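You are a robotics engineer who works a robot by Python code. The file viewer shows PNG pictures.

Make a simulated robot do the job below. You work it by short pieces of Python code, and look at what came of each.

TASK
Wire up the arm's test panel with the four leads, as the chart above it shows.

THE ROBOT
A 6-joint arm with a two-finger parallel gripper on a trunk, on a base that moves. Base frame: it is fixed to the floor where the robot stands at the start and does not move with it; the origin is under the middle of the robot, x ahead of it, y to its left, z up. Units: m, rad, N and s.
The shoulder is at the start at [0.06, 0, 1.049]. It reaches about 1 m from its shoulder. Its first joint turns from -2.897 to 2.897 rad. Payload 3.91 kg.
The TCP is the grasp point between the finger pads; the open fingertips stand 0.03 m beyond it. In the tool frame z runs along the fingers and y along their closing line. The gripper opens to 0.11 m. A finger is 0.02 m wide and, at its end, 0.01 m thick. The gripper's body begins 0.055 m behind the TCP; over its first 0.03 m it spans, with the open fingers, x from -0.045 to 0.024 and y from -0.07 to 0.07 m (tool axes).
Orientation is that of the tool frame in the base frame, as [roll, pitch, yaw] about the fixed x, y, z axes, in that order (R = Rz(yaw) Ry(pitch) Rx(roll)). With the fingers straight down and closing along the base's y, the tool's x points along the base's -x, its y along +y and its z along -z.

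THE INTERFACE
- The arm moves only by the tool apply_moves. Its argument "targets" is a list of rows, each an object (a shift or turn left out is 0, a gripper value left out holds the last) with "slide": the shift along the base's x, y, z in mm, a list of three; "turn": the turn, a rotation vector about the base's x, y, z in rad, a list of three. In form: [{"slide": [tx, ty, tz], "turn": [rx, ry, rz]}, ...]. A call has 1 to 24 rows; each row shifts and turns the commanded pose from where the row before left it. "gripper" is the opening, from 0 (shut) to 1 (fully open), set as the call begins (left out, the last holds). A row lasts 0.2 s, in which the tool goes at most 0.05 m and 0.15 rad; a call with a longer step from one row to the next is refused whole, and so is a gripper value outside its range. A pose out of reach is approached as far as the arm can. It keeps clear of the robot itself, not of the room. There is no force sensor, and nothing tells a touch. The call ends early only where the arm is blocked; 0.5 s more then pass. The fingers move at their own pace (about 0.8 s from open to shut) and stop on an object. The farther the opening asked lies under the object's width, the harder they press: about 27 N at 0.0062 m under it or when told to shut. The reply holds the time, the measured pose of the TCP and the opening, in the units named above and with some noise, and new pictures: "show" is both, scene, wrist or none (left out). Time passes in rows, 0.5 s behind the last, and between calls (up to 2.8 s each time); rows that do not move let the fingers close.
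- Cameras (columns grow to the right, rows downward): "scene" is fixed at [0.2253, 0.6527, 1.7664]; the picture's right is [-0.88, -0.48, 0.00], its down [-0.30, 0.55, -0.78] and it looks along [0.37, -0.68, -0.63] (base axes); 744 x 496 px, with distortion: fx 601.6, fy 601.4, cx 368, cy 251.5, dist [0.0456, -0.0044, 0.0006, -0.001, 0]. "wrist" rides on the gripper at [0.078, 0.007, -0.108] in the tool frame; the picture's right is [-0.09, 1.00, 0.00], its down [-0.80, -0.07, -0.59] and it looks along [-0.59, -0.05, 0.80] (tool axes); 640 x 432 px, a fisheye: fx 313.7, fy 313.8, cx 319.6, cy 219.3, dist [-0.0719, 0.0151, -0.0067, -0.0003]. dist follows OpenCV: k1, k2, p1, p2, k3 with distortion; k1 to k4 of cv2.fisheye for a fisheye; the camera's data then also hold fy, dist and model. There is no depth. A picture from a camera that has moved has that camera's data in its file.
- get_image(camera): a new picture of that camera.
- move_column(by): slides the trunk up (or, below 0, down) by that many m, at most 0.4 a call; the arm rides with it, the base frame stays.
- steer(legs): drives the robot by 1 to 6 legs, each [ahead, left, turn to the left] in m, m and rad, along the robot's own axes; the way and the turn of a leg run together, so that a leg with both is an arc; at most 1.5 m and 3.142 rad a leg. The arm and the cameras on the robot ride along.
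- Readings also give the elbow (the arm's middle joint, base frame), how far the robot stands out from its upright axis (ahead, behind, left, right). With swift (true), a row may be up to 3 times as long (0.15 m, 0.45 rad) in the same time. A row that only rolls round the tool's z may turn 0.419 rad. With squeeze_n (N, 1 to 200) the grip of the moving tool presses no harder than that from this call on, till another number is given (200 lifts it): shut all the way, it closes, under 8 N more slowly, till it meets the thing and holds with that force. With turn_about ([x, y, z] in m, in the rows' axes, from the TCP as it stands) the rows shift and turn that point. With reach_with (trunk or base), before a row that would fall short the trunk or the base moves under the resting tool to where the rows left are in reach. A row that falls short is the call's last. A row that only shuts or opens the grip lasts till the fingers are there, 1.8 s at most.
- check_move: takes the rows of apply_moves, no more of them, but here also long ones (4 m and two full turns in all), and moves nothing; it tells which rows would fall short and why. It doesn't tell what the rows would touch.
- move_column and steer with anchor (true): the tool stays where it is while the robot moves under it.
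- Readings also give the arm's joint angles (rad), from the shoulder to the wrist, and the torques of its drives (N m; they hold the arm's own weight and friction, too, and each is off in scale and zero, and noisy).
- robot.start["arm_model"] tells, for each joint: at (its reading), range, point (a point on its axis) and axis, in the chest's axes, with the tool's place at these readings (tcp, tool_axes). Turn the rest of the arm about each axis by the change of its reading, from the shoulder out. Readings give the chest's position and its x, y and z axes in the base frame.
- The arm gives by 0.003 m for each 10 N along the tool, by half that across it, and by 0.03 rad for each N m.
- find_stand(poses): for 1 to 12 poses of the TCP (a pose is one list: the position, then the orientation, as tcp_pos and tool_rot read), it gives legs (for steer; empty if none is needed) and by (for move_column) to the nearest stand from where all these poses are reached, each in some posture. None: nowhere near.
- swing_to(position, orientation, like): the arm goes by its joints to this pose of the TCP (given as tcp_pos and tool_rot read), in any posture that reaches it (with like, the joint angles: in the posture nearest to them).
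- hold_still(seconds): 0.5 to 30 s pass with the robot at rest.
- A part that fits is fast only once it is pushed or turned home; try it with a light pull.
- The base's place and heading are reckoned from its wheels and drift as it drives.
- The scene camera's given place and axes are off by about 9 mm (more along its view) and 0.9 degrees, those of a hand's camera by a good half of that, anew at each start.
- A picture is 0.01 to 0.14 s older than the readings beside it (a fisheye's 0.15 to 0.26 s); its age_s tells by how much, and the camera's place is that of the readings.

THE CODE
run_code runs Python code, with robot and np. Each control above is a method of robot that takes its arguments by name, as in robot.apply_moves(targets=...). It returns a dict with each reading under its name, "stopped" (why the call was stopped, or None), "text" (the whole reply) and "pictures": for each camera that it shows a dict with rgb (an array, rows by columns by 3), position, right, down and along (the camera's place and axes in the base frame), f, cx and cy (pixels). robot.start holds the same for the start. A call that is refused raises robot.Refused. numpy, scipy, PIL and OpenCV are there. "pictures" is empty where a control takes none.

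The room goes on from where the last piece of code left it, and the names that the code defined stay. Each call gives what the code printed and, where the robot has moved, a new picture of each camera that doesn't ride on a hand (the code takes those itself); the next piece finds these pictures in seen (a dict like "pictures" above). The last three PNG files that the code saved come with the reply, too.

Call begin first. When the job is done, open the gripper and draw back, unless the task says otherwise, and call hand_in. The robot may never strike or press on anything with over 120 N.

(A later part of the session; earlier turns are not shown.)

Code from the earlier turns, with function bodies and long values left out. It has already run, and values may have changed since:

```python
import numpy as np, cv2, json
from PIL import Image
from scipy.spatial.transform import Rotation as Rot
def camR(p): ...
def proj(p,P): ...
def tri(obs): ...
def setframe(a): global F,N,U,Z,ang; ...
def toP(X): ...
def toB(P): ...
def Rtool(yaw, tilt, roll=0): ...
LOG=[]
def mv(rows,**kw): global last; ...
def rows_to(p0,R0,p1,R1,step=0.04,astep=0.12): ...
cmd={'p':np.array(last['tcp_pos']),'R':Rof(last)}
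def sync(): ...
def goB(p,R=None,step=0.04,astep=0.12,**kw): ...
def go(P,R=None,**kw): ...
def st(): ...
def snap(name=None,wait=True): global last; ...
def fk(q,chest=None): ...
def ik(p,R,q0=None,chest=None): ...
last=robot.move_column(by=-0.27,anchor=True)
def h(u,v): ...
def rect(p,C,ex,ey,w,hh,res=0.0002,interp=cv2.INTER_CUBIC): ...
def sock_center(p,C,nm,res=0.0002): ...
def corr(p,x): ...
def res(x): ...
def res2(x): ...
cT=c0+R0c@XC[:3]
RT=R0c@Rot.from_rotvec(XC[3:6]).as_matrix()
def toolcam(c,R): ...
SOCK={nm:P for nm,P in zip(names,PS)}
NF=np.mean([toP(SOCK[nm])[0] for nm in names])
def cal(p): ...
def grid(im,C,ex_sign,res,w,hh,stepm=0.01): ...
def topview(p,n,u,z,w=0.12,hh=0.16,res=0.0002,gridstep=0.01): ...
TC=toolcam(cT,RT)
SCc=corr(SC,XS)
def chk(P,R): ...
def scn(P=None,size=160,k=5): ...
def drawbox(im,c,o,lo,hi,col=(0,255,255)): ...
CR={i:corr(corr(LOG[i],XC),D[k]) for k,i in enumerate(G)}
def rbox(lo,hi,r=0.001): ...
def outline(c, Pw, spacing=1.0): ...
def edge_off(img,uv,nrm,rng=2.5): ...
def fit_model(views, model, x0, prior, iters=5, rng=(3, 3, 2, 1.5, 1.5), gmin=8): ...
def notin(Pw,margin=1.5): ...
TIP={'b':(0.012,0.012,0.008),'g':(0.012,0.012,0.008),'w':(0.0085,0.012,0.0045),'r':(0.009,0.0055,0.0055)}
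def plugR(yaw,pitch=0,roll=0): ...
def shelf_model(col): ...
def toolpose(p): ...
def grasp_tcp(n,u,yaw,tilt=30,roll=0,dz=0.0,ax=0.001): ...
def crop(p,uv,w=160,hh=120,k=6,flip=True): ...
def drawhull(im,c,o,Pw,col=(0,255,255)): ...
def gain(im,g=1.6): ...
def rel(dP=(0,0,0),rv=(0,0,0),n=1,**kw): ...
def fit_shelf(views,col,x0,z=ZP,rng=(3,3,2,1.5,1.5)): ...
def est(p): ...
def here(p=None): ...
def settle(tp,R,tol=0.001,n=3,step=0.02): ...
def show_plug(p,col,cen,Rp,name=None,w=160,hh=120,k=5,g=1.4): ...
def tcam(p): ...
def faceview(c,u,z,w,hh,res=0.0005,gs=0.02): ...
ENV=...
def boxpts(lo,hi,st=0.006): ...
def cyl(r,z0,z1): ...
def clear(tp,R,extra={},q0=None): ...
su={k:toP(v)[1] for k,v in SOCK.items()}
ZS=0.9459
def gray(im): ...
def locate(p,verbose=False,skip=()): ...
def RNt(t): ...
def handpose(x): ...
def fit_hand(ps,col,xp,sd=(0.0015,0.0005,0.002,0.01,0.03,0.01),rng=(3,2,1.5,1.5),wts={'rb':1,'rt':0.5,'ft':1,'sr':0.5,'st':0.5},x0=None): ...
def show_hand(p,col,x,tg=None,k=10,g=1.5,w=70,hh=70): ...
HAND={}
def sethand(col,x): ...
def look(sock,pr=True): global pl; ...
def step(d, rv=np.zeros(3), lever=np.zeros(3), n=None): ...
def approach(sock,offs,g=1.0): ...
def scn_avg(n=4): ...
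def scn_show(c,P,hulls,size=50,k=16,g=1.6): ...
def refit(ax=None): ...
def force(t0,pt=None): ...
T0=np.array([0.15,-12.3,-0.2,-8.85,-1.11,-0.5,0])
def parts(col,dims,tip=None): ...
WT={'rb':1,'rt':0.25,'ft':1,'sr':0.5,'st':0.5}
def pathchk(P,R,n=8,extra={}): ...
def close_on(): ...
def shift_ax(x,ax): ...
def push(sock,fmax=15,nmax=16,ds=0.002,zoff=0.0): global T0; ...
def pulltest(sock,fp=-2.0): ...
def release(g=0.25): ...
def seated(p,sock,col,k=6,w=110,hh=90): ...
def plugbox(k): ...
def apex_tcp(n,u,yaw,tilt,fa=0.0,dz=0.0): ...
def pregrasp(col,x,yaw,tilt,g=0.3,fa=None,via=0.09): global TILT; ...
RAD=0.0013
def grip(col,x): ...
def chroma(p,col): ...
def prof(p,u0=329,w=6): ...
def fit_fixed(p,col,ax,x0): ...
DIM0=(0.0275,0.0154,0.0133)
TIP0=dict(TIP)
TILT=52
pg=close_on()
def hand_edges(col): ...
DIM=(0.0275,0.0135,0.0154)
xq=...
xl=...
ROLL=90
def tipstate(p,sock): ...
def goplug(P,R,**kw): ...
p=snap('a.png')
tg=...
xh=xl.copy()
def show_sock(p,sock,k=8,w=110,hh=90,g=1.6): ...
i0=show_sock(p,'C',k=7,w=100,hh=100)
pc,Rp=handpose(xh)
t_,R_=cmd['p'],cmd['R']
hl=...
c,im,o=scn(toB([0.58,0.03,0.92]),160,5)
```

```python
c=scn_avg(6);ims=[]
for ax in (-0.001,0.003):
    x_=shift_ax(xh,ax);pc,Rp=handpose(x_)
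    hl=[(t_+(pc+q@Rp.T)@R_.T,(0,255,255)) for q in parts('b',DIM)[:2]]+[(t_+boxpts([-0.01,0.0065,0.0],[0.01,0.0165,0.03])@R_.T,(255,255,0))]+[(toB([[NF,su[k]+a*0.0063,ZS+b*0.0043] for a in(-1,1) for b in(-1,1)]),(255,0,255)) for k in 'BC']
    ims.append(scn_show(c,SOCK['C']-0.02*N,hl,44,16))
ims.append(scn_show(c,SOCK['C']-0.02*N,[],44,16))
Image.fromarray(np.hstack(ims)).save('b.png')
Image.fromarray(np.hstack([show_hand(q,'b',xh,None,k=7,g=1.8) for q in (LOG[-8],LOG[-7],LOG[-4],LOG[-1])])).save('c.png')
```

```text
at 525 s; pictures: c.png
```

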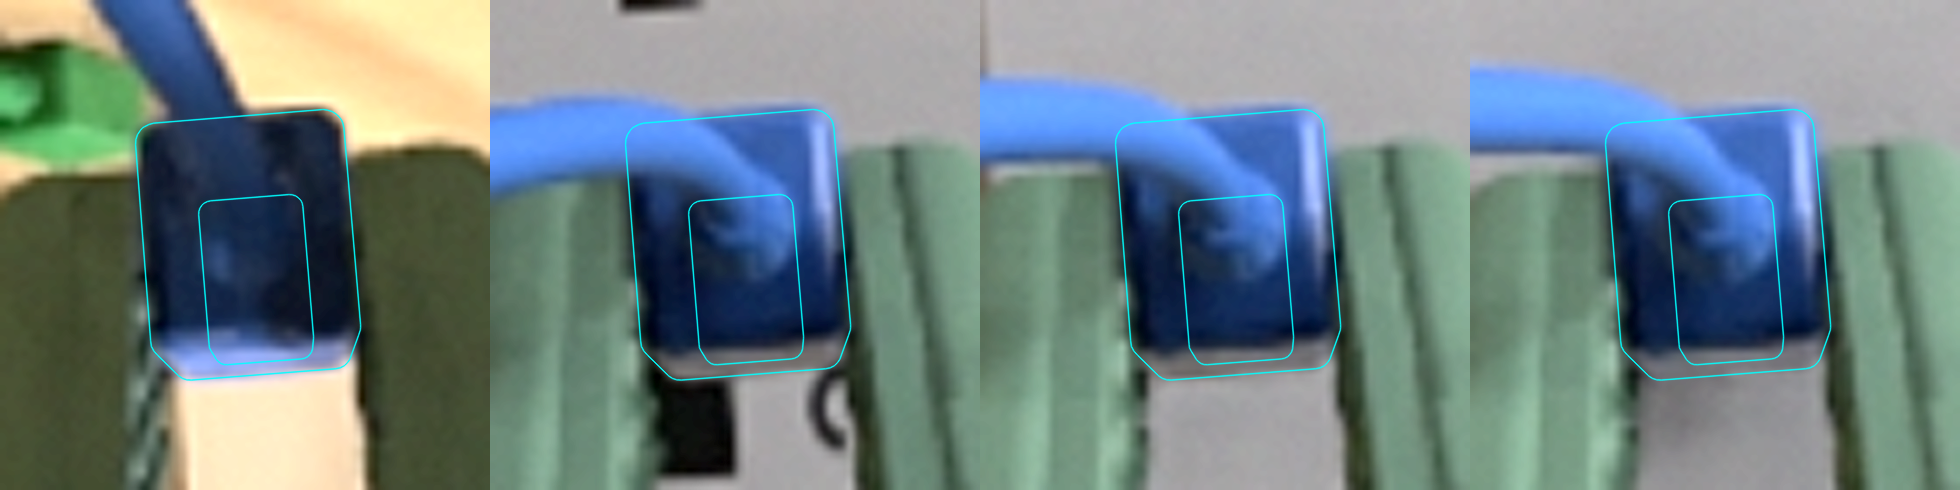

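View /workdir/runs/start0/b.png

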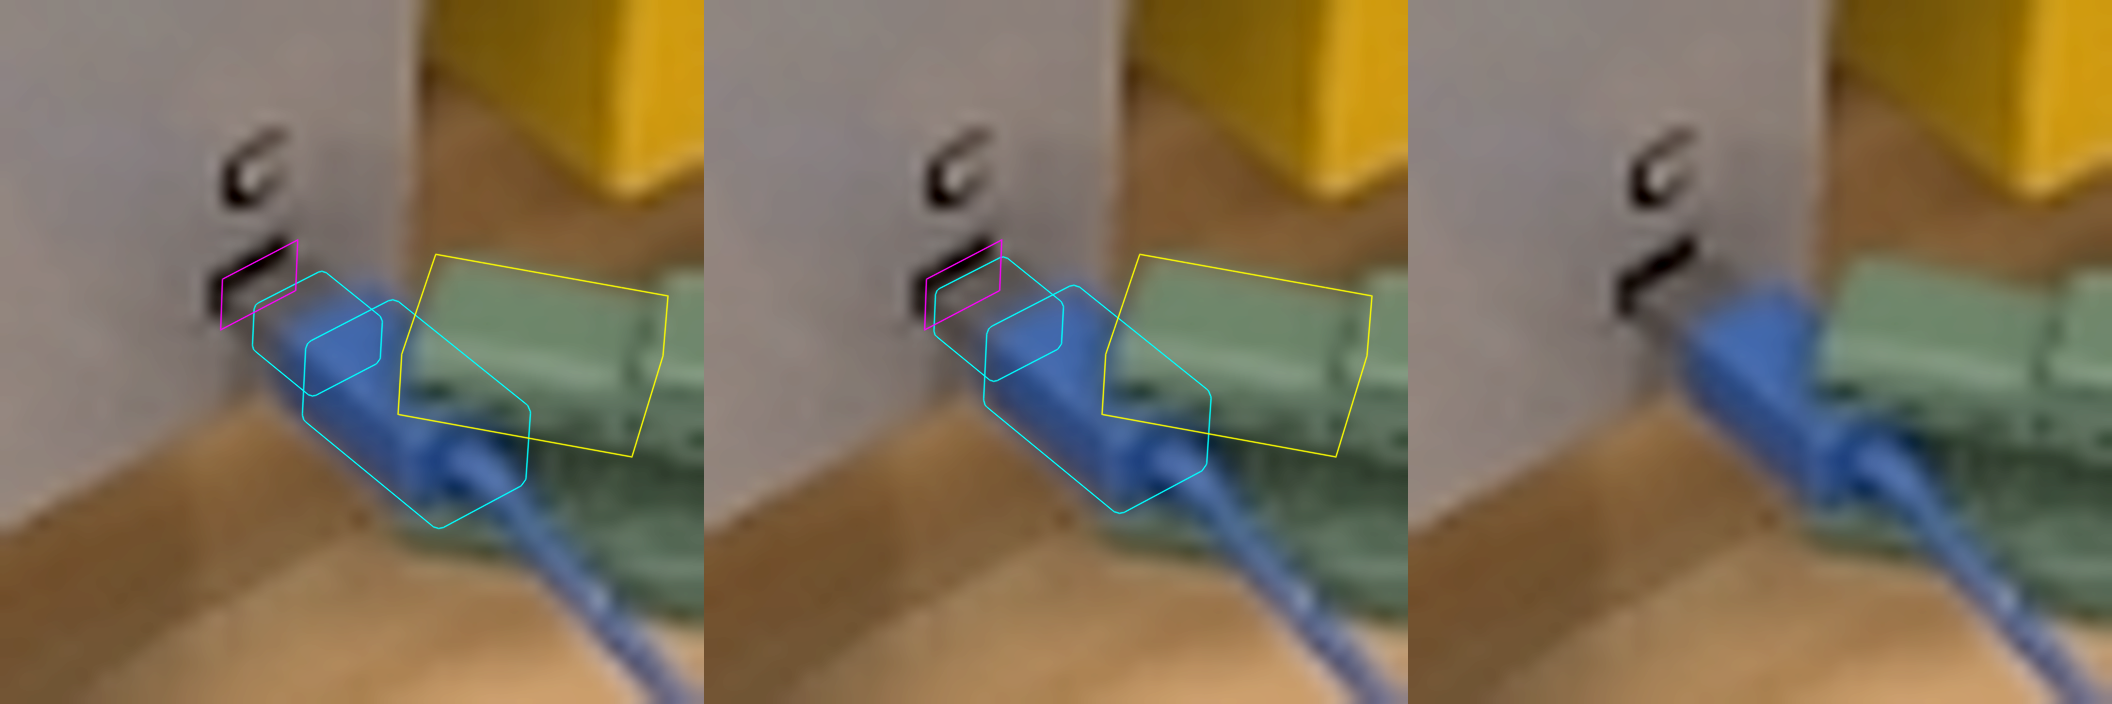

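```python
sethand('b',shift_ax(xh,0.002))
e,f=push('C',nmax=18)
c=scn_avg();Image.fromarray(np.hstack([show_sock(pl,'C',k=7,w=100,hh=100),scn_show(c,SOCK['C']-0.02*N,[],50,14)])).save('b.png')
```

```text
tip [-0.32 -0.06  0.19] rot [ 0.4  0.  -0.2] F [-0.1  0.   0.1]
tip [ 1.81 -0.27 -0.03] rot [ 0.4 -0.2  0.1] F [ 0.3 -1.6 -0.8]
tip [ 2.54 -0.01  0.03] rot [ 0.4 -0.  -0.1] F [2.4 0.3 1. ]
tip [ 4.66 -0.1  -0.05] rot [ 0.5 -0.2  0.1] F [ 3.3 -1.8 -0.6]
tip [6.55 0.15 0.  ] rot [0.4 0.  0.1] F [ 4.  -1.2  1.1]
tip [ 7.36  0.03 -0.08] rot [ 0.5 -0.2  0.2] F [ 7.3 -0.8 -0.5]
tip [ 7.99  0.1  -0.08] rot [ 0.6 -0.2  0.2] F [ 9.5 -1.1 -0.6]
tip [10.33 -0.05 -0.08] rot [ 0.6 -0.1  0.2] F [ 9.4 -1.2 -0.5]
tip [12.06 -0.06 -0.09] rot [ 0.6 -0.2  0.1] F [ 9.  -1.1 -0.4]
tip [12.88  0.14 -0.09] rot [ 0.5 -0.1  0.4] F [12.8 -1.5  0.3]
tip [13.    0.19 -0.03] rot [ 0.5 -0.1  0.8] F [18.1 -2.7  0.9]
at 537 s; pictures: scene, b.png
```

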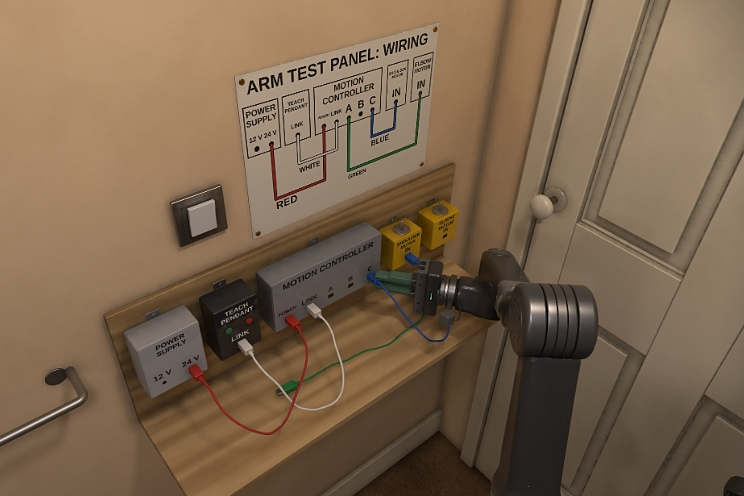

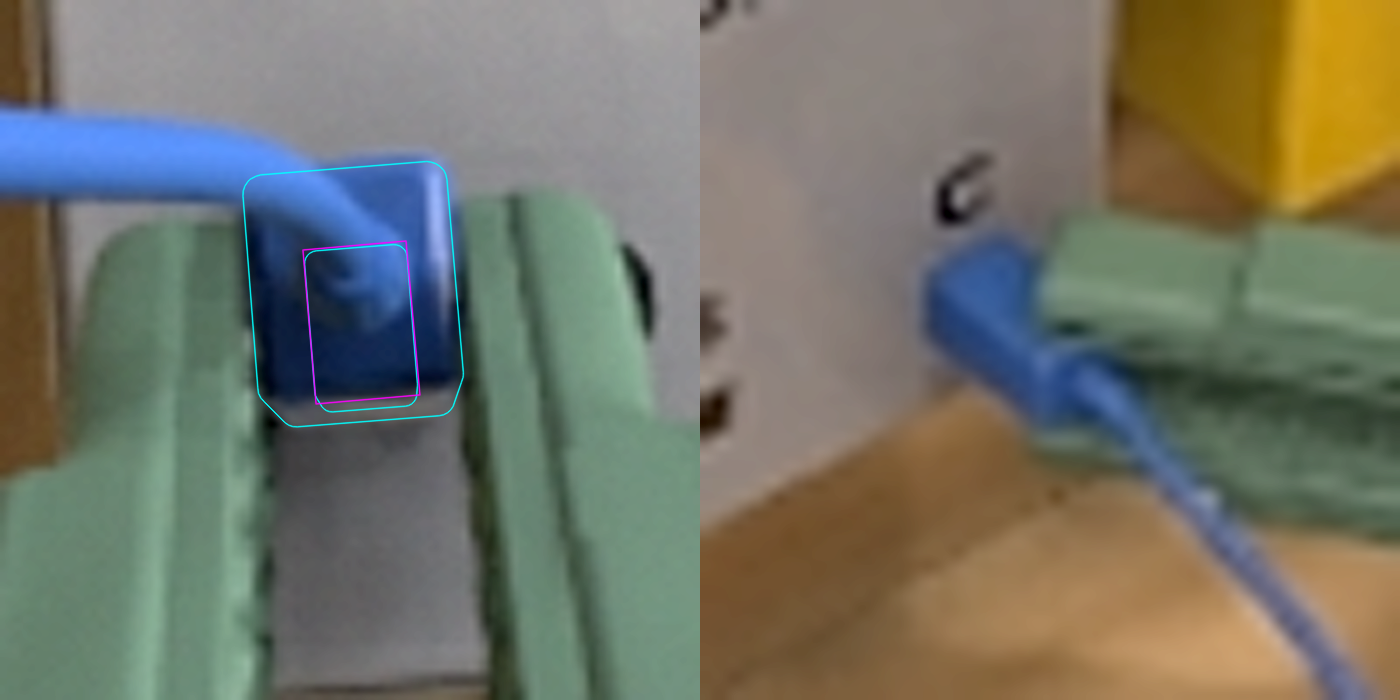

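```python
if pulltest('C')<0.0006:
    rel(n=4,gripper=0.24);p=here()
    goB(cmd['p']-0.036*cmd['R'][:,2]-0.005*U,step=0.008)
    rel([-0.01,0,0.09],n=8);here()
    ROLL=0;DIM=DIM0;TIP.update(TIP0);ENV['pC']=plugbox('C')
    c_,j6=pathchk([0.55,0.05,1.04],Rtool(15,30));assert c_>10 and j6>0.3
    go([0.55,0.05,1.04],Rtool(15,30),gripper=0.8,step=0.02,astep=0.1);p=snap('a.png')
    Image.fromarray(np.hstack([seated(p,'C','b'),seated(p,'SH','b')])).save('c.png')
    go([0.55,-0.11,1.0],Rtool(-10,12),gripper=0.6);pv=snap();cV=locate(pv,True)[0]
    Image.fromarray(topview(cV,0.58,-0.07,0.83,0.36,0.22,0.0003)).save('b.png')
```

```text
pull F [-2.2  0.2 -3. ] moved out mm 0.14
reseat F [ 6.4 -1.3  0. ] out mm 0.29
min j6 1.35  j2 min 0.17  max|j7| 0.65 (71.5, 'rail', 'pSH')
['B', 'Bt', 'Ct', 'EL', 'ELt'] [-0.6 -1.  -0.   0.7 -0.4 -0.2] 0.06
at 558 s; pictures: scene, a.png, c.png, b.png
```

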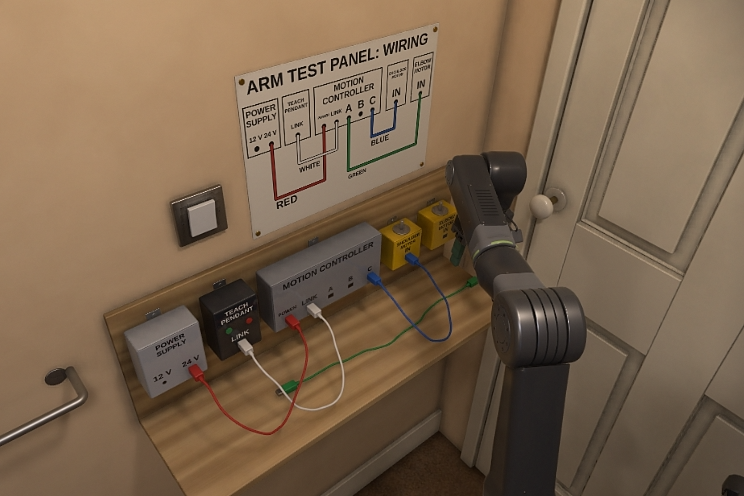

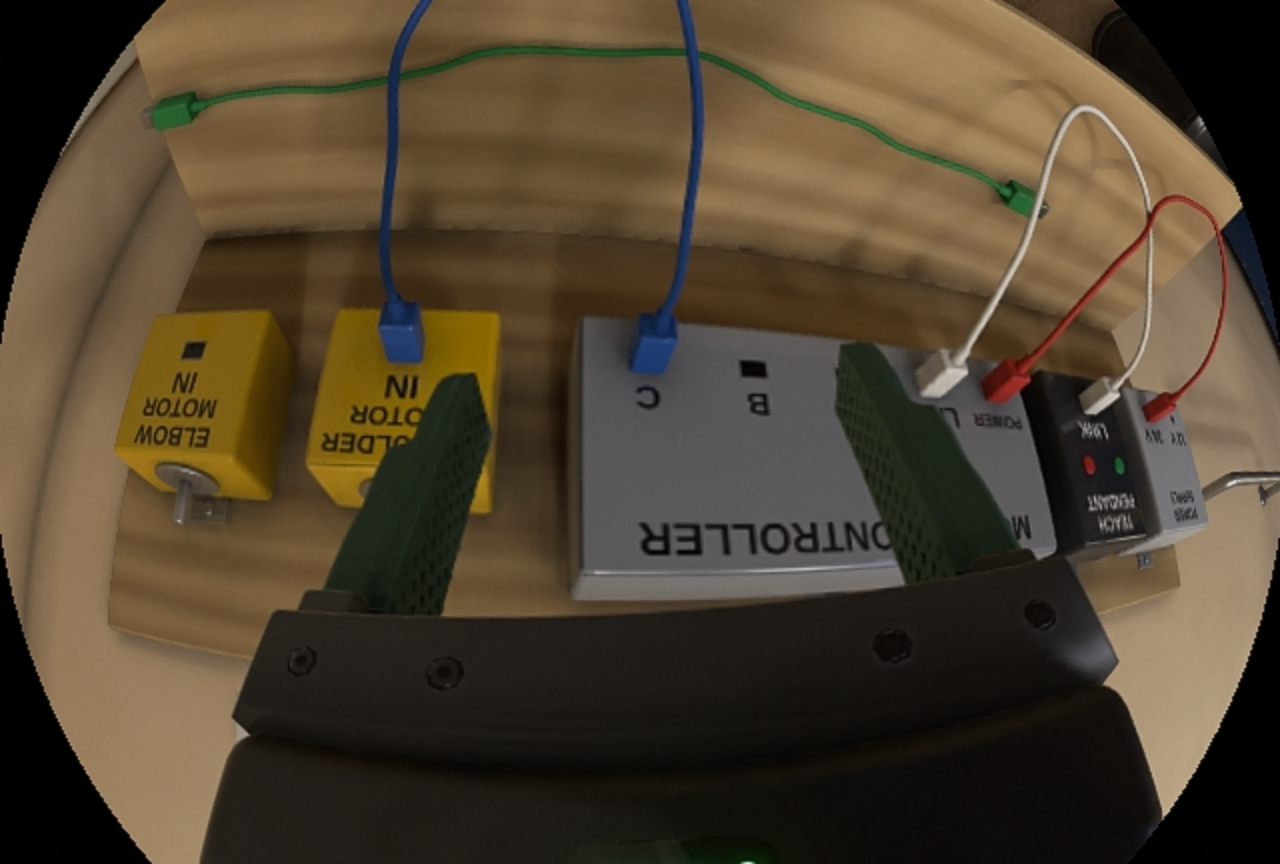

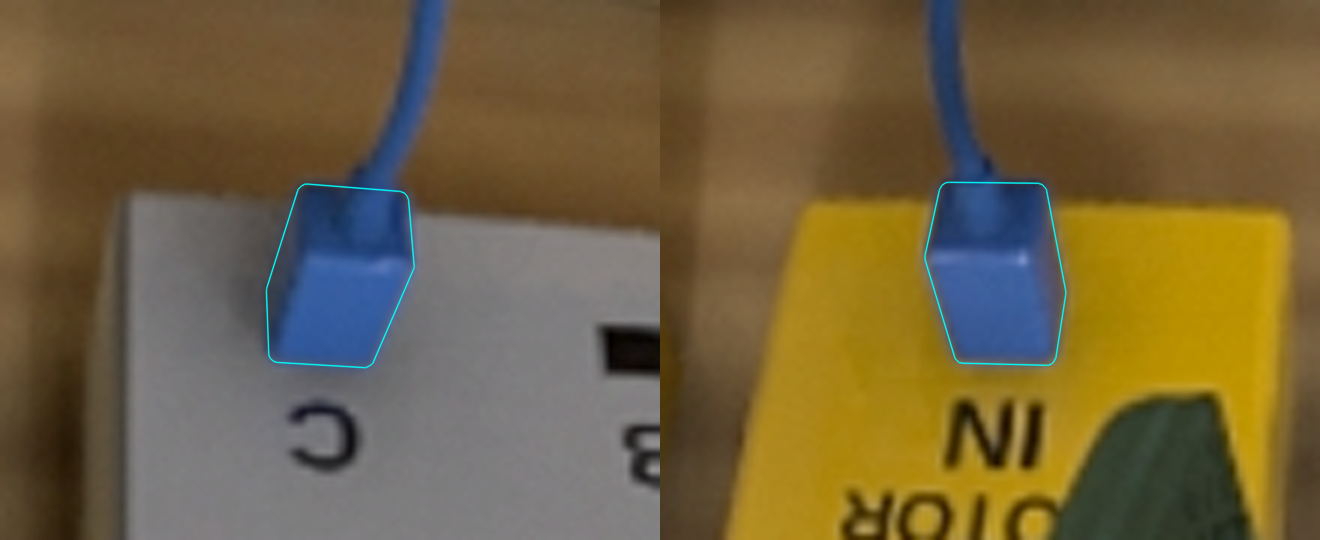

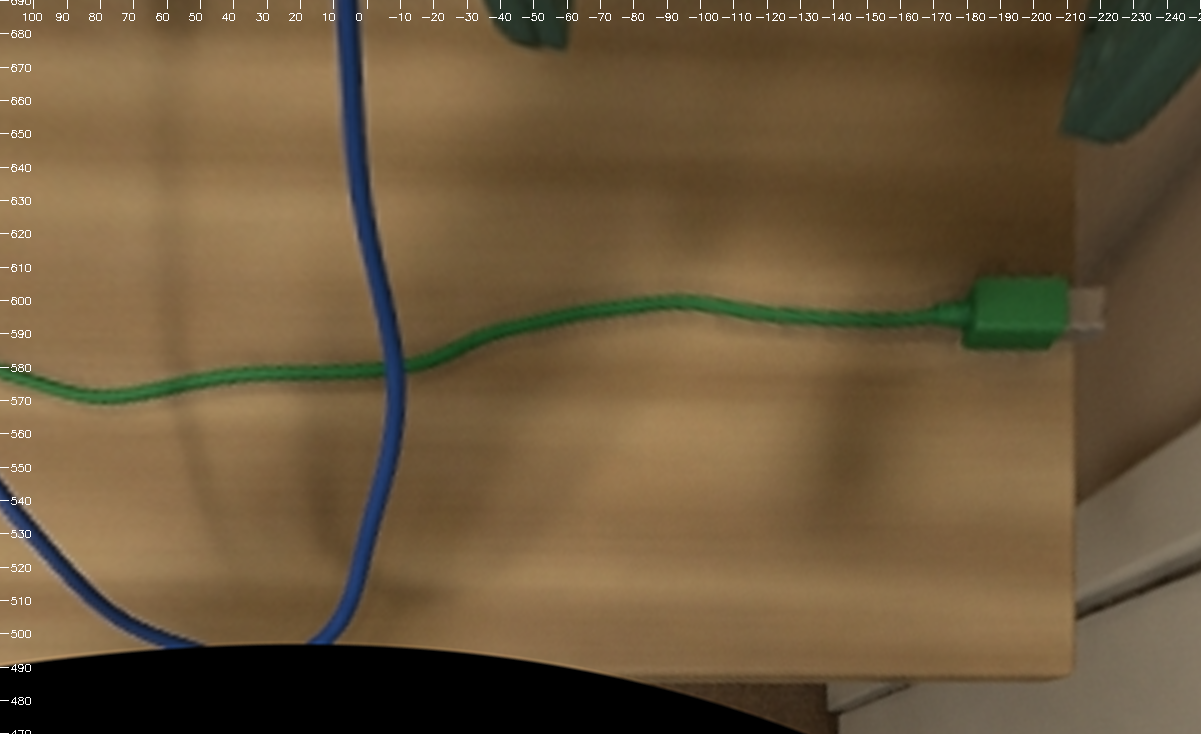

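```python
xg,e=fit_shelf([cV],'g',np.array([0.5975,-0.1945,np.radians(-90)]));print(xg,np.degrees(xg[2]),e)
tp,R=pregrasp('g',xg,-62,38,g=0.33,fa=-0.006)
ex,pg=grip('g',xg)
rel([-0.003,0,0.04],n=5);p=here()
xq,tg=fit_hand([p],'g',[-0.002,-0.001,-0.001,0,0.01,0],sd=(0.002,0.0002,0.002,0.005,0.03,0.01),wts=WT)
Image.fromarray(np.hstack([show_hand(pg,'g',xq),show_hand(p,'g',xq,tg)])).save('c.png')
c_,j6=pathchk([0.58,-0.175,1.05],Rtool(-55,38));assert c_>8
go([0.58,-0.175,1.05],Rtool(-55,38),step=0.008)
p=snap();c=scn();Image.fromarray(cv2.resize(c['rgb'][230:480,200:520],None,fx=4,fy=4,interpolation=cv2.INTER_CUBIC)).save('a.png')
```

```text
[ 0.5966 -0.1947 -1.5753] -90.25552420523248 0.08669632636287336
clear (29.8, 'wrist', 'pSH')
min j6 0.86  j2 min 0.37  max|j7| 0.88 (39.5, 'rail', 'pSH')
settle err [0.7 1.4 0.3] 2
t 565.6 tcpP [ 0.5846 -0.1711  0.8637] err mm [-0.9 -0.1 -0.2] rot err [-0.    -0.     0.001] gap 0.0356 q [0.881, 0.532, 0.0, 1.429, -0.574, 0.688, 0.939]
settle err [-0.8 -0.  -0.6] 1
expected in hand [-1.6  0.6  0.4]
gap 0.0157 0.015
hand mm [-2.36 -0.99  1.88] deg(yaw,pitch,roll) [-0.   0.7  0.3] {'rb': -0.08, 'rt': 0.58, 'ft': 0.03, 'sr': -0.1, 'st': -0.04}
min j6 0.79  j2 min 0.42  max|j7| 0.81 (37.5, 'rail', 'EL')
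at 580 s; pictures: scene, b.png, c.png, a.png
```

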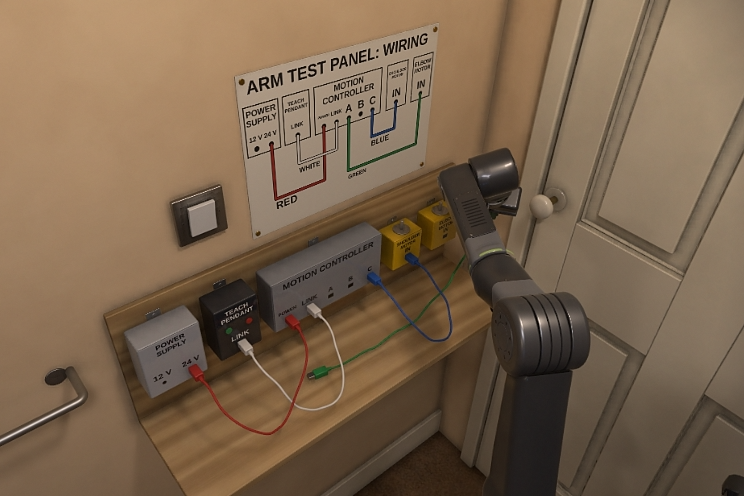

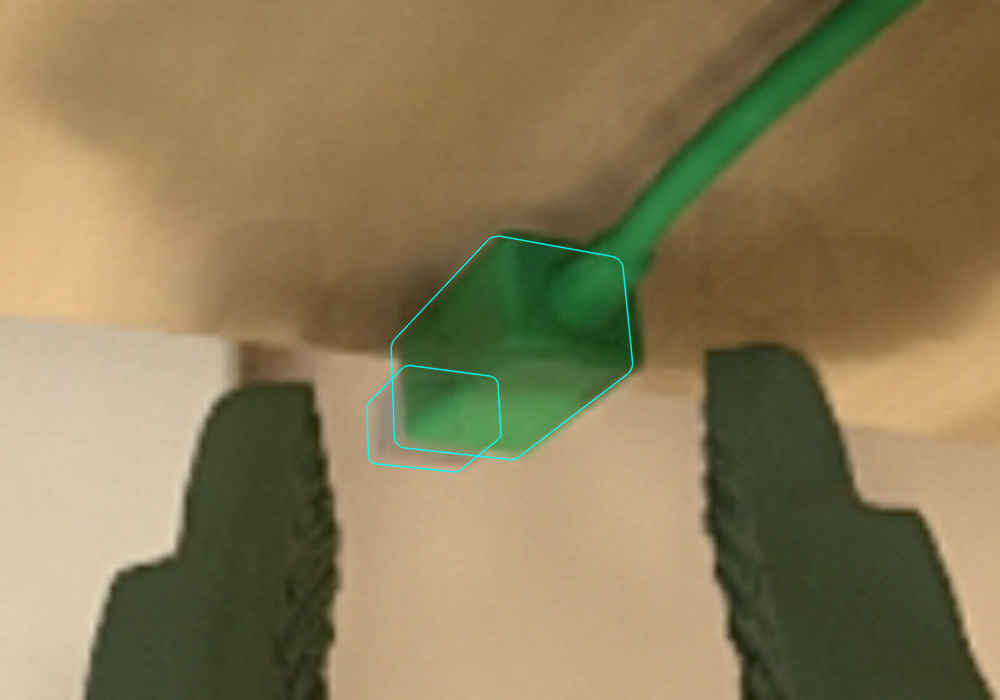

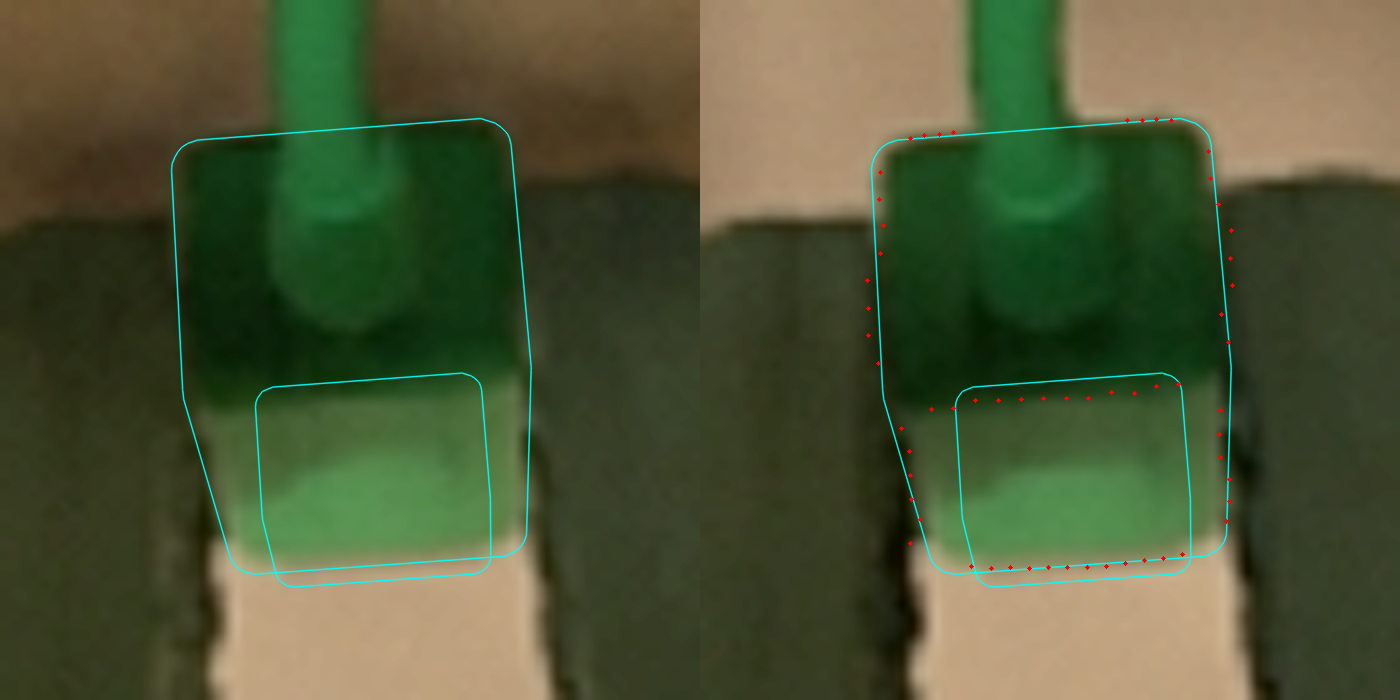

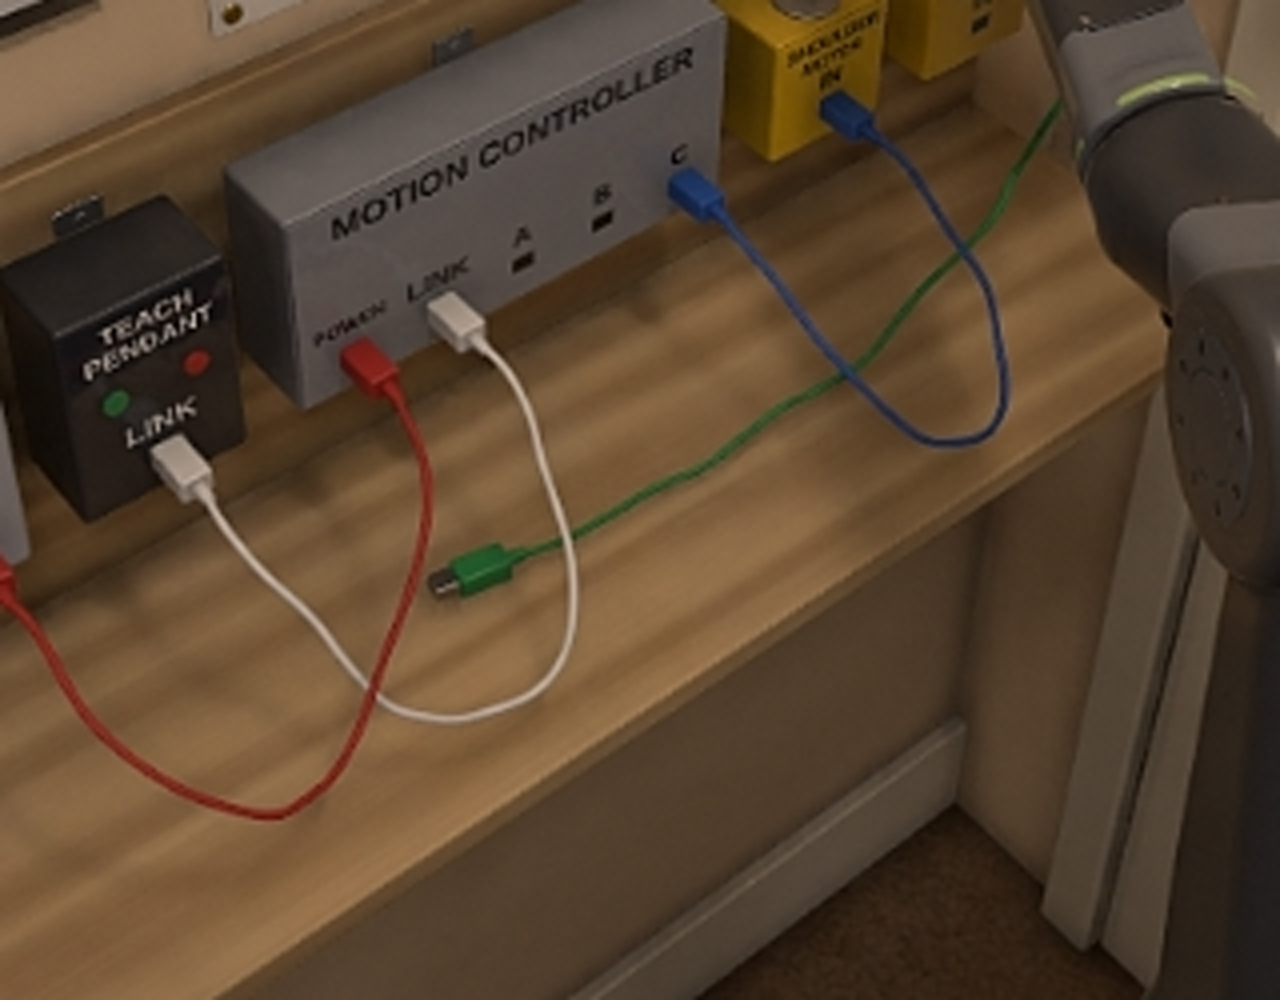

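```python
xq_g=xq.copy();here(p)
c_,j6=pathchk([0.57,-0.18,1.105],Rtool(-55,38));assert c_>8
go([0.57,-0.18,1.105],Rtool(-55,38),step=0.008)
c=scn();i1=cv2.resize(c['rgb'][290:430,260:460],None,fx=4,fy=4,interpolation=cv2.INTER_CUBIC)
here()
for P,y in [([0.59,-0.15,1.02],-25),([0.59,su['EL'],0.978],0)]:
    c_,j6=pathchk(P,Rtool(y,38));assert c_>10 and j6>0.3
    go(P,Rtool(y,38),step=0.008,astep=0.05)
p=snap('a.png');c=scn();print(last['joint torques'])
xh,tg=fit_hand([p],'g',xq_g,sd=(0.002,0.0002,0.002,0.005,0.03,0.01),wts=WT,rng=(1.5,1.2,1.2))
Image.fromarray(np.hstack([i1,cv2.resize(c['rgb'][290:430,260:460],None,fx=4,fy=4,interpolation=cv2.INTER_CUBIC)])).save('b.png')
Image.fromarray(show_hand(p,'g',xh,tg)).save('c.png')
```

```text
min j6 1.12  j2 min 0.42  max|j7| 0.48 (44.6, 'rail', 'knob')
min j6 1.03  j2 min 0.39  max|j7| 0.36 (40.3, 'rail', 'knob')
min j6 1.03  j2 min 0.40  max|j7| 0.78 (15.7, 'wrist', 'knob')
[0.08, -19.87, -0.08, -9.4, -0.47, -0.5, 0.03]
hand mm [-3.14 -1.    2.35] deg(yaw,pitch,roll) [-0.   0.7  0.2] {'rb': -0.06, 'rt': 0.22, 'ft': 0.07, 'sr': -0.16, 'st': 0.08}
at 588 s; pictures: scene, a.png, b.png, c.png
```

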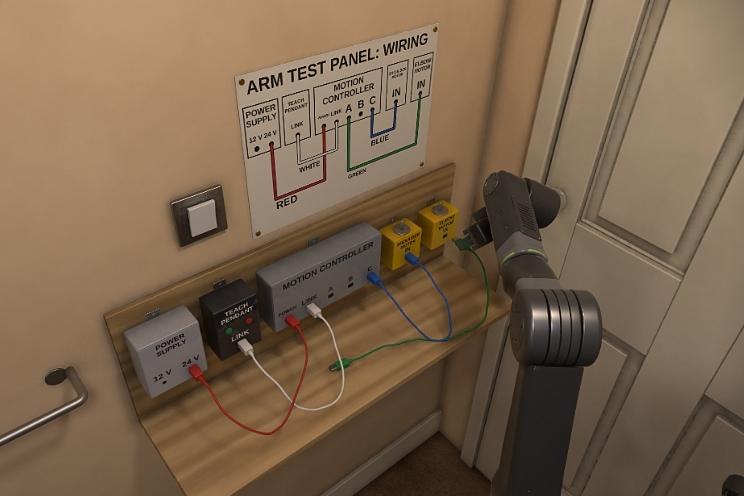

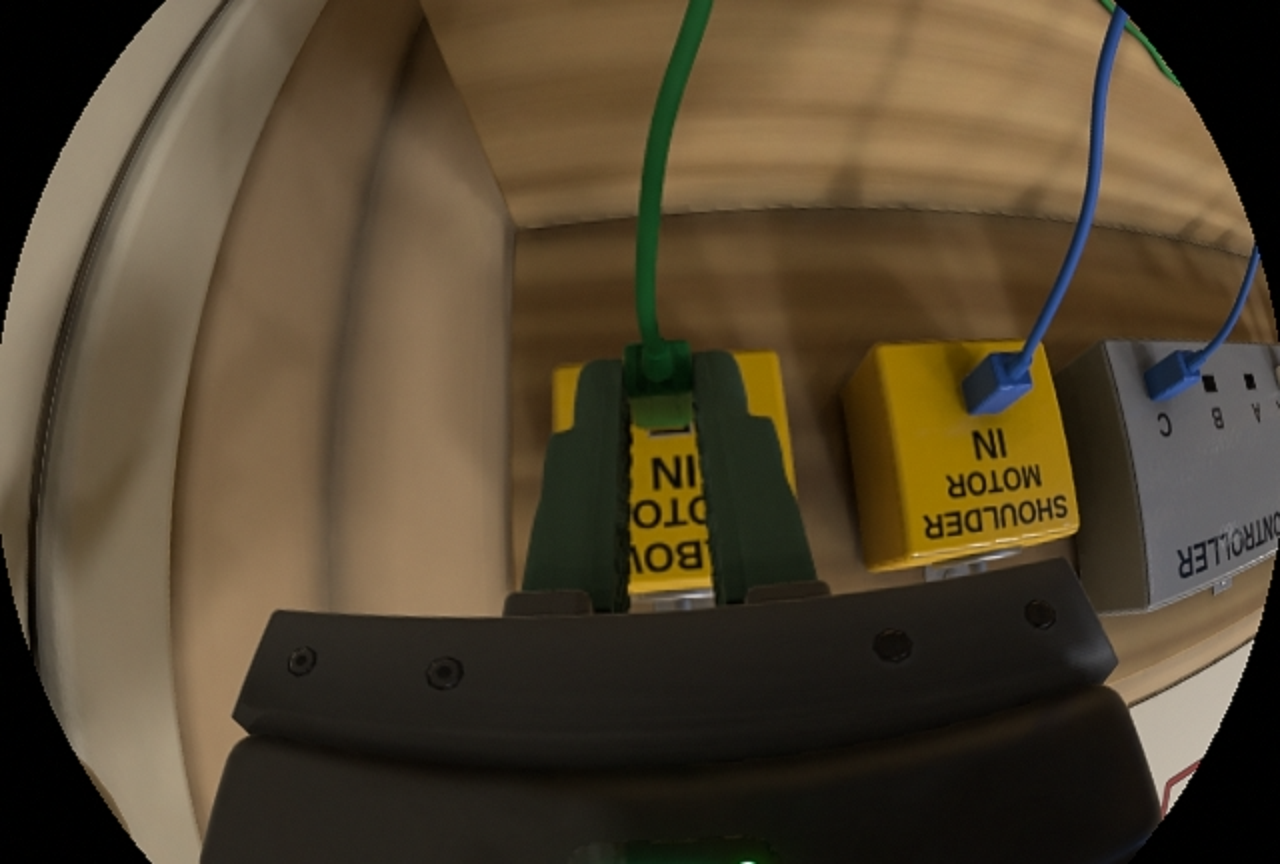

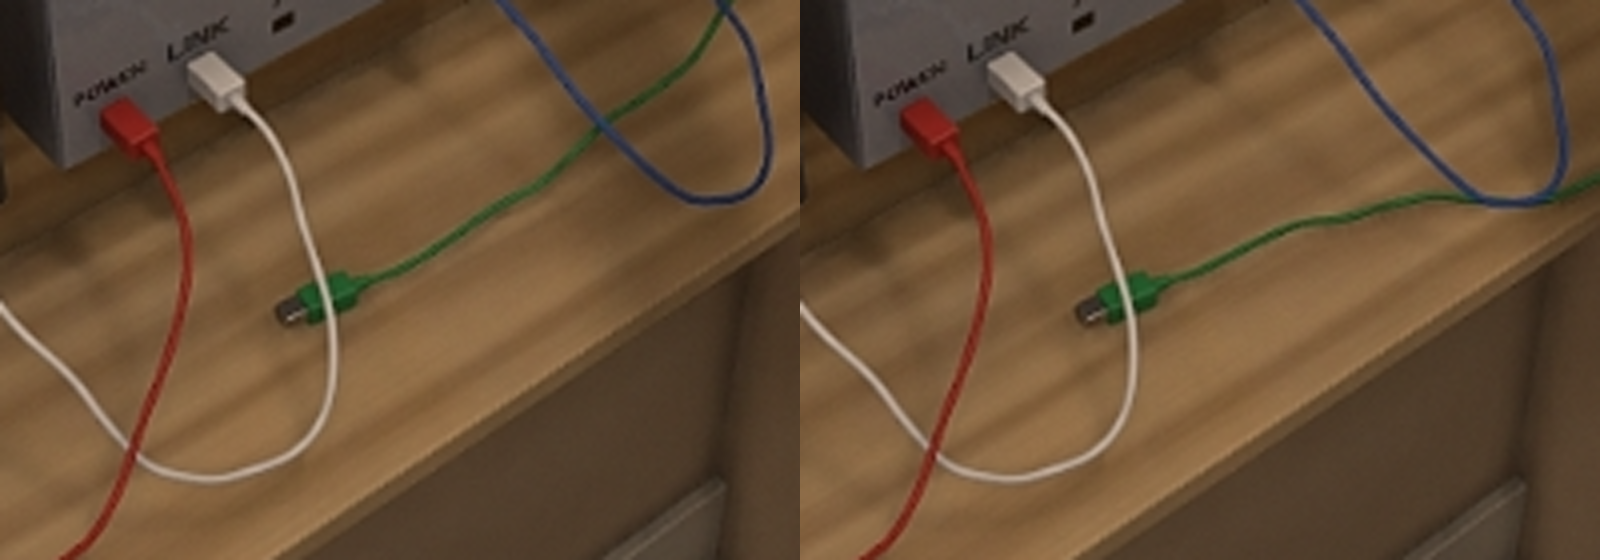

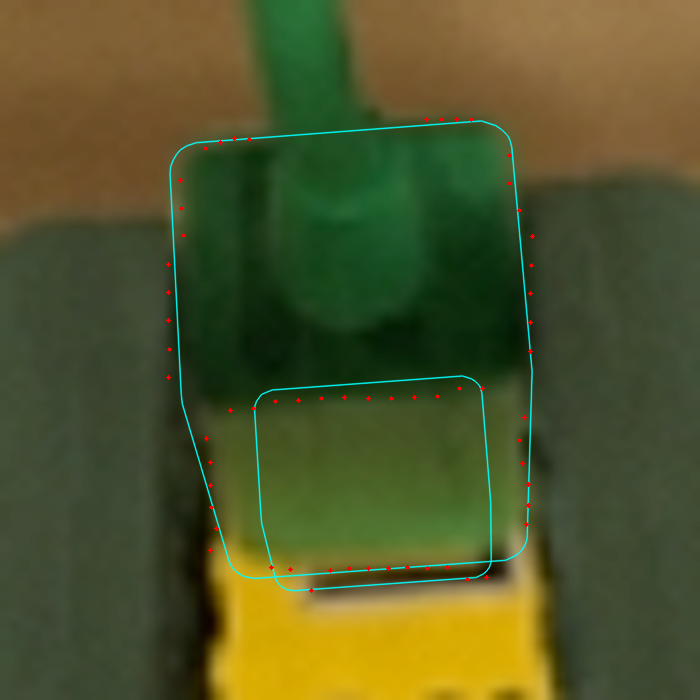

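```python
X,e=tri([(SCc,(541.5,206.5)),(CR[6],(92,374)),(CR[7],(715-640,392)),(CR[10],(66,315))]);print('knob',toP(X),e,'radius',11.5/601*np.linalg.norm(X-SCc['position']))
q=np.array(last['joint angles']);t_,R_=est(p);w=t_-0.205*R_[:,2];q2=q.copy();q2[5]+=0.01;ax=Rot.from_matrix(fk(q2)[1]@fk(q)[1].T).as_rotvec();ax/=np.linalg.norm(ax);b=np.cross(ax,R_[:,2]);print('axis',toP(ax),'centre',toP(w))
B_=np.array([b,np.cross(ax,b),ax])
c=scn_avg(3);hl=[(w+cyl(0.048,a,a)@B_,col) for a,col in [(-0.075,(0,255,255)),(0.075,(255,255,0))]]
Image.fromarray(scn_show(c,w,hl,130,7,1.8)).save('b.png')
for dn in (0,0.02,0.04,0.05):
    P=w+dn*N-0.009*Z+cyl(0.048,-0.075,0.075)@B_;print(dn,np.linalg.norm(P-X,axis=1).min())
```

```text
knob [ 0.5089 -0.2611  1.06  ] [array([0.4, 0.5]), array([-1.3,  0.6]), array([-1. , -1.7]), array([1.6, 1. ])] radius 0.024939144780947126
axis [0.5563 0.7055 0.4391] centre [ 0.4621 -0.1478  1.1383]
0 0.06571431625108422
0.02 0.05261703970235131
0.04 0.044930327994909154
0.05 0.0440888322262653
at 588 s; pictures: b.png
```

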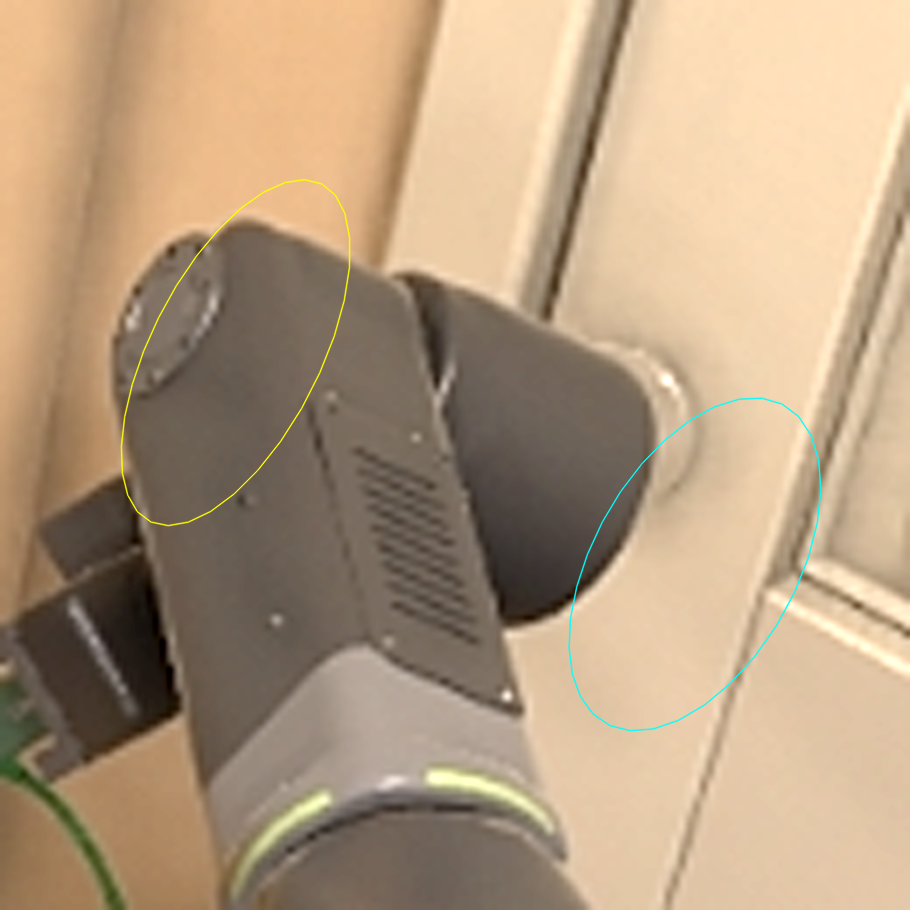

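```python
xh=shift_ax(xq_g,-0.0012);xh[4]=np.radians(0.9);sethand('g',xh);print(xh)
approach('EL',[-0.024,-0.018,-0.013,-0.009,-0.006]);locate(pl,True)
i1=show_sock(pl,'EL',k=7,w=120,hh=100)
e,f=push('EL',nmax=18)
Image.fromarray(np.hstack([i1,show_sock(pl,'EL',k=7,w=120,hh=100)])).save('b.png')
```

```text
[-0.0012 -0.001   0.0014 -0.0004  0.0157  0.0045]
tip n,u,z mm [-28.86  -1.13   8.22] rot deg [ 0.36  0.61 -0.08] marks 5 0.07 gap 0.015 tq [0.3, -19.55, -0.06, -9.42, -0.37, -0.49, -0.02]
tip n,u,z mm [-24.27   0.35  -0.81] rot deg [ 0.11  0.37 -0.12] marks 7 0.08 gap 0.015 tq [0.05, -19.77, 0.01, -9.39, -0.43, -0.5, 0.0]
tip n,u,z mm [-17.13  -0.04   0.82] rot deg [-0.17  0.09 -0.07] marks 5 0.07 gap 0.015 tq [0.04, -20.31, -0.22, -9.43, -0.42, -0.49, -0.03]
tip n,u,z mm [-13.02  -0.62  -0.81] rot deg [-0.18  0.06 -0.05] marks 3 0.07 gap 0.015 tq [0.16, -20.36, -0.11, -9.33, -0.45, -0.49, 0.0]
tip n,u,z mm [-8.98  0.4   0.22] rot deg [-0.16  0.04 -0.08] marks 4 0.06 gap 0.015 tq [0.26, -20.42, -0.11, -9.39, -0.45, -0.47, 0.0]
tip n,u,z mm [-5.67  0.43 -0.37] rot deg [-0.16  0.08 -0.06] marks 4 0.06 gap 0.015 tq [0.2, -20.73, -0.13, -9.33, -0.4, -0.51, 0.01]
['Ct', 'SHt', 'ELt', 'SHm'] [ 0.2 -0.7  0.   0.1  0.1 -1.3] 0.06
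tip [-3.72 -0.08  1.09] rot [-0.1 -0.1 -0. ] F [-0.  -0.3 -0.5]
tip [-2.85  0.11  0.99] rot [-0.1 -0.3  0. ] F [ 1.5 -0.5 -3. ]
tip [-1.25  0.31  0.96] rot [-0.  -0.2  0.2] F [ 3.6 -2.3 -3.4]
tip [0.55 0.13 1.03] rot [-0.1 -0.1  0.1] F [ 3.3 -2.3 -3.7]
tip [2.59 0.45 1.03] rot [-0.1 -0.1  0.4] F [ 6.8 -2.6 -2.7]
tip [2.56 0.04 1.09] rot [-0.2  0.   0.3] F [ 9.3 -3.  -2.5]
tip [3.79 0.14 1.14] rot [-0.2  0.2  0.4] F [12.1 -3.5 -1.7]
tip [7.21 0.39 1.12] rot [-0.1  0.1  0.5] F [ 9.6 -4.2 -2. ]
tip [7.81 0.2  1.11] rot [-0.   0.3  0.5] F [12.3 -5.2 -2.6]
tip [8.09 0.32 1.13] rot [0.  0.5 0.4] F [15.6 -5.4 -2.4]
at 605 s; pictures: scene, b.png
```

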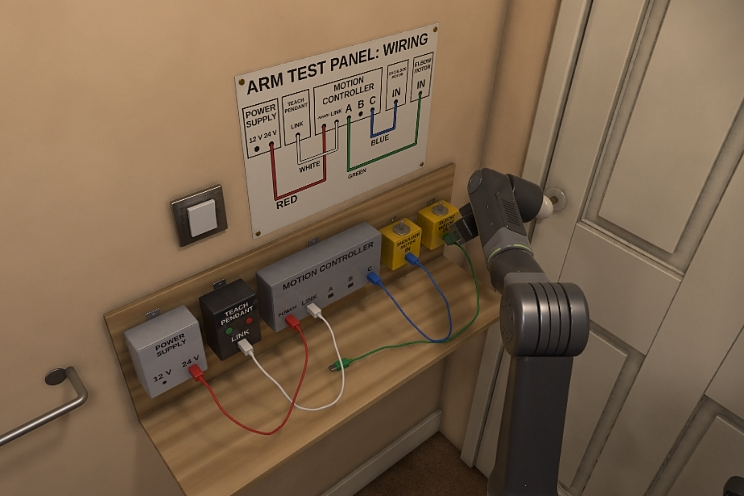

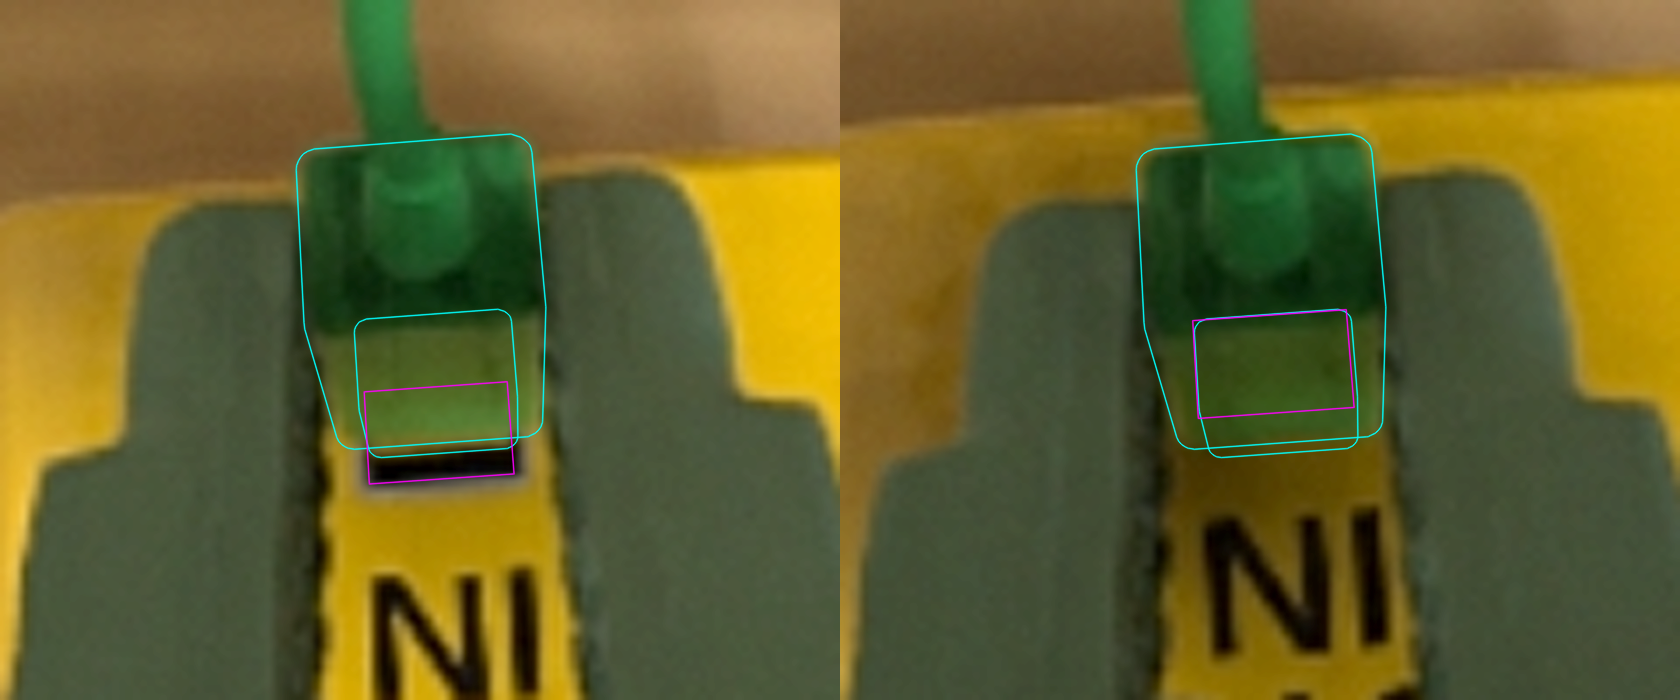

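```python
step((0.002,0,0));e,_,_=look('EL');print(force(T0))
if pulltest('EL')<0.0007:
    rel(n=4,gripper=0.25);p=here();goB(cmd['p']-0.04*cmd['R'][:,2]+[0,0,0.015]+0.003*U,step=0.01);ENV['pEL']=plugbox('EL')
    c_,j6=pathchk([0.58,-0.13,1.02],Rtool(-35,30));assert c_>8
    go([0.58,-0.13,1.02],Rtool(-35,30),gripper=0.7,step=0.02);p=snap()
    Image.fromarray(np.hstack([seated(p,'EL','g'),seated(p,'SH','b')])).save('c.png')
    go([0.55,0.02,1.05],Rtool(-10,20));go([0.55,0.15,1.02],Rtool(0,12),gripper=0.6);pv=snap('a.png');cV=locate(pv,True)[0]
    Image.fromarray(topview(cV,0.57,0.15,0.83,0.36,0.22,0.0003)).save('b.png')
```

```text
tip n,u,z mm [ 7.51 -0.02  1.19] rot deg [0.05 1.   0.32] marks 3 0.08 gap 0.015 tq [-5.44, -16.32, -0.14, -13.37, 1.43, -4.21, 0.09]
[21.6427 -5.3656 -1.5093]
pull F [-4.2 -0.7 -3.5] moved out mm -0.15
reseat F [ 7.3 -3.4 -2.1] out mm -0.19
min j6 1.15  j2 min 0.40  max|j7| 0.63 (42.4, 'wrist', 'knob')
['TLt', 'A', 'At', 'B', 'Bt', 'SHt', 'SHm', 'ELm'] [ 0.3 -0.3 -0.4 -0.8 -0.5 -0.3] 0.08
at 626 s; pictures: scene, c.png, a.png, b.png
```

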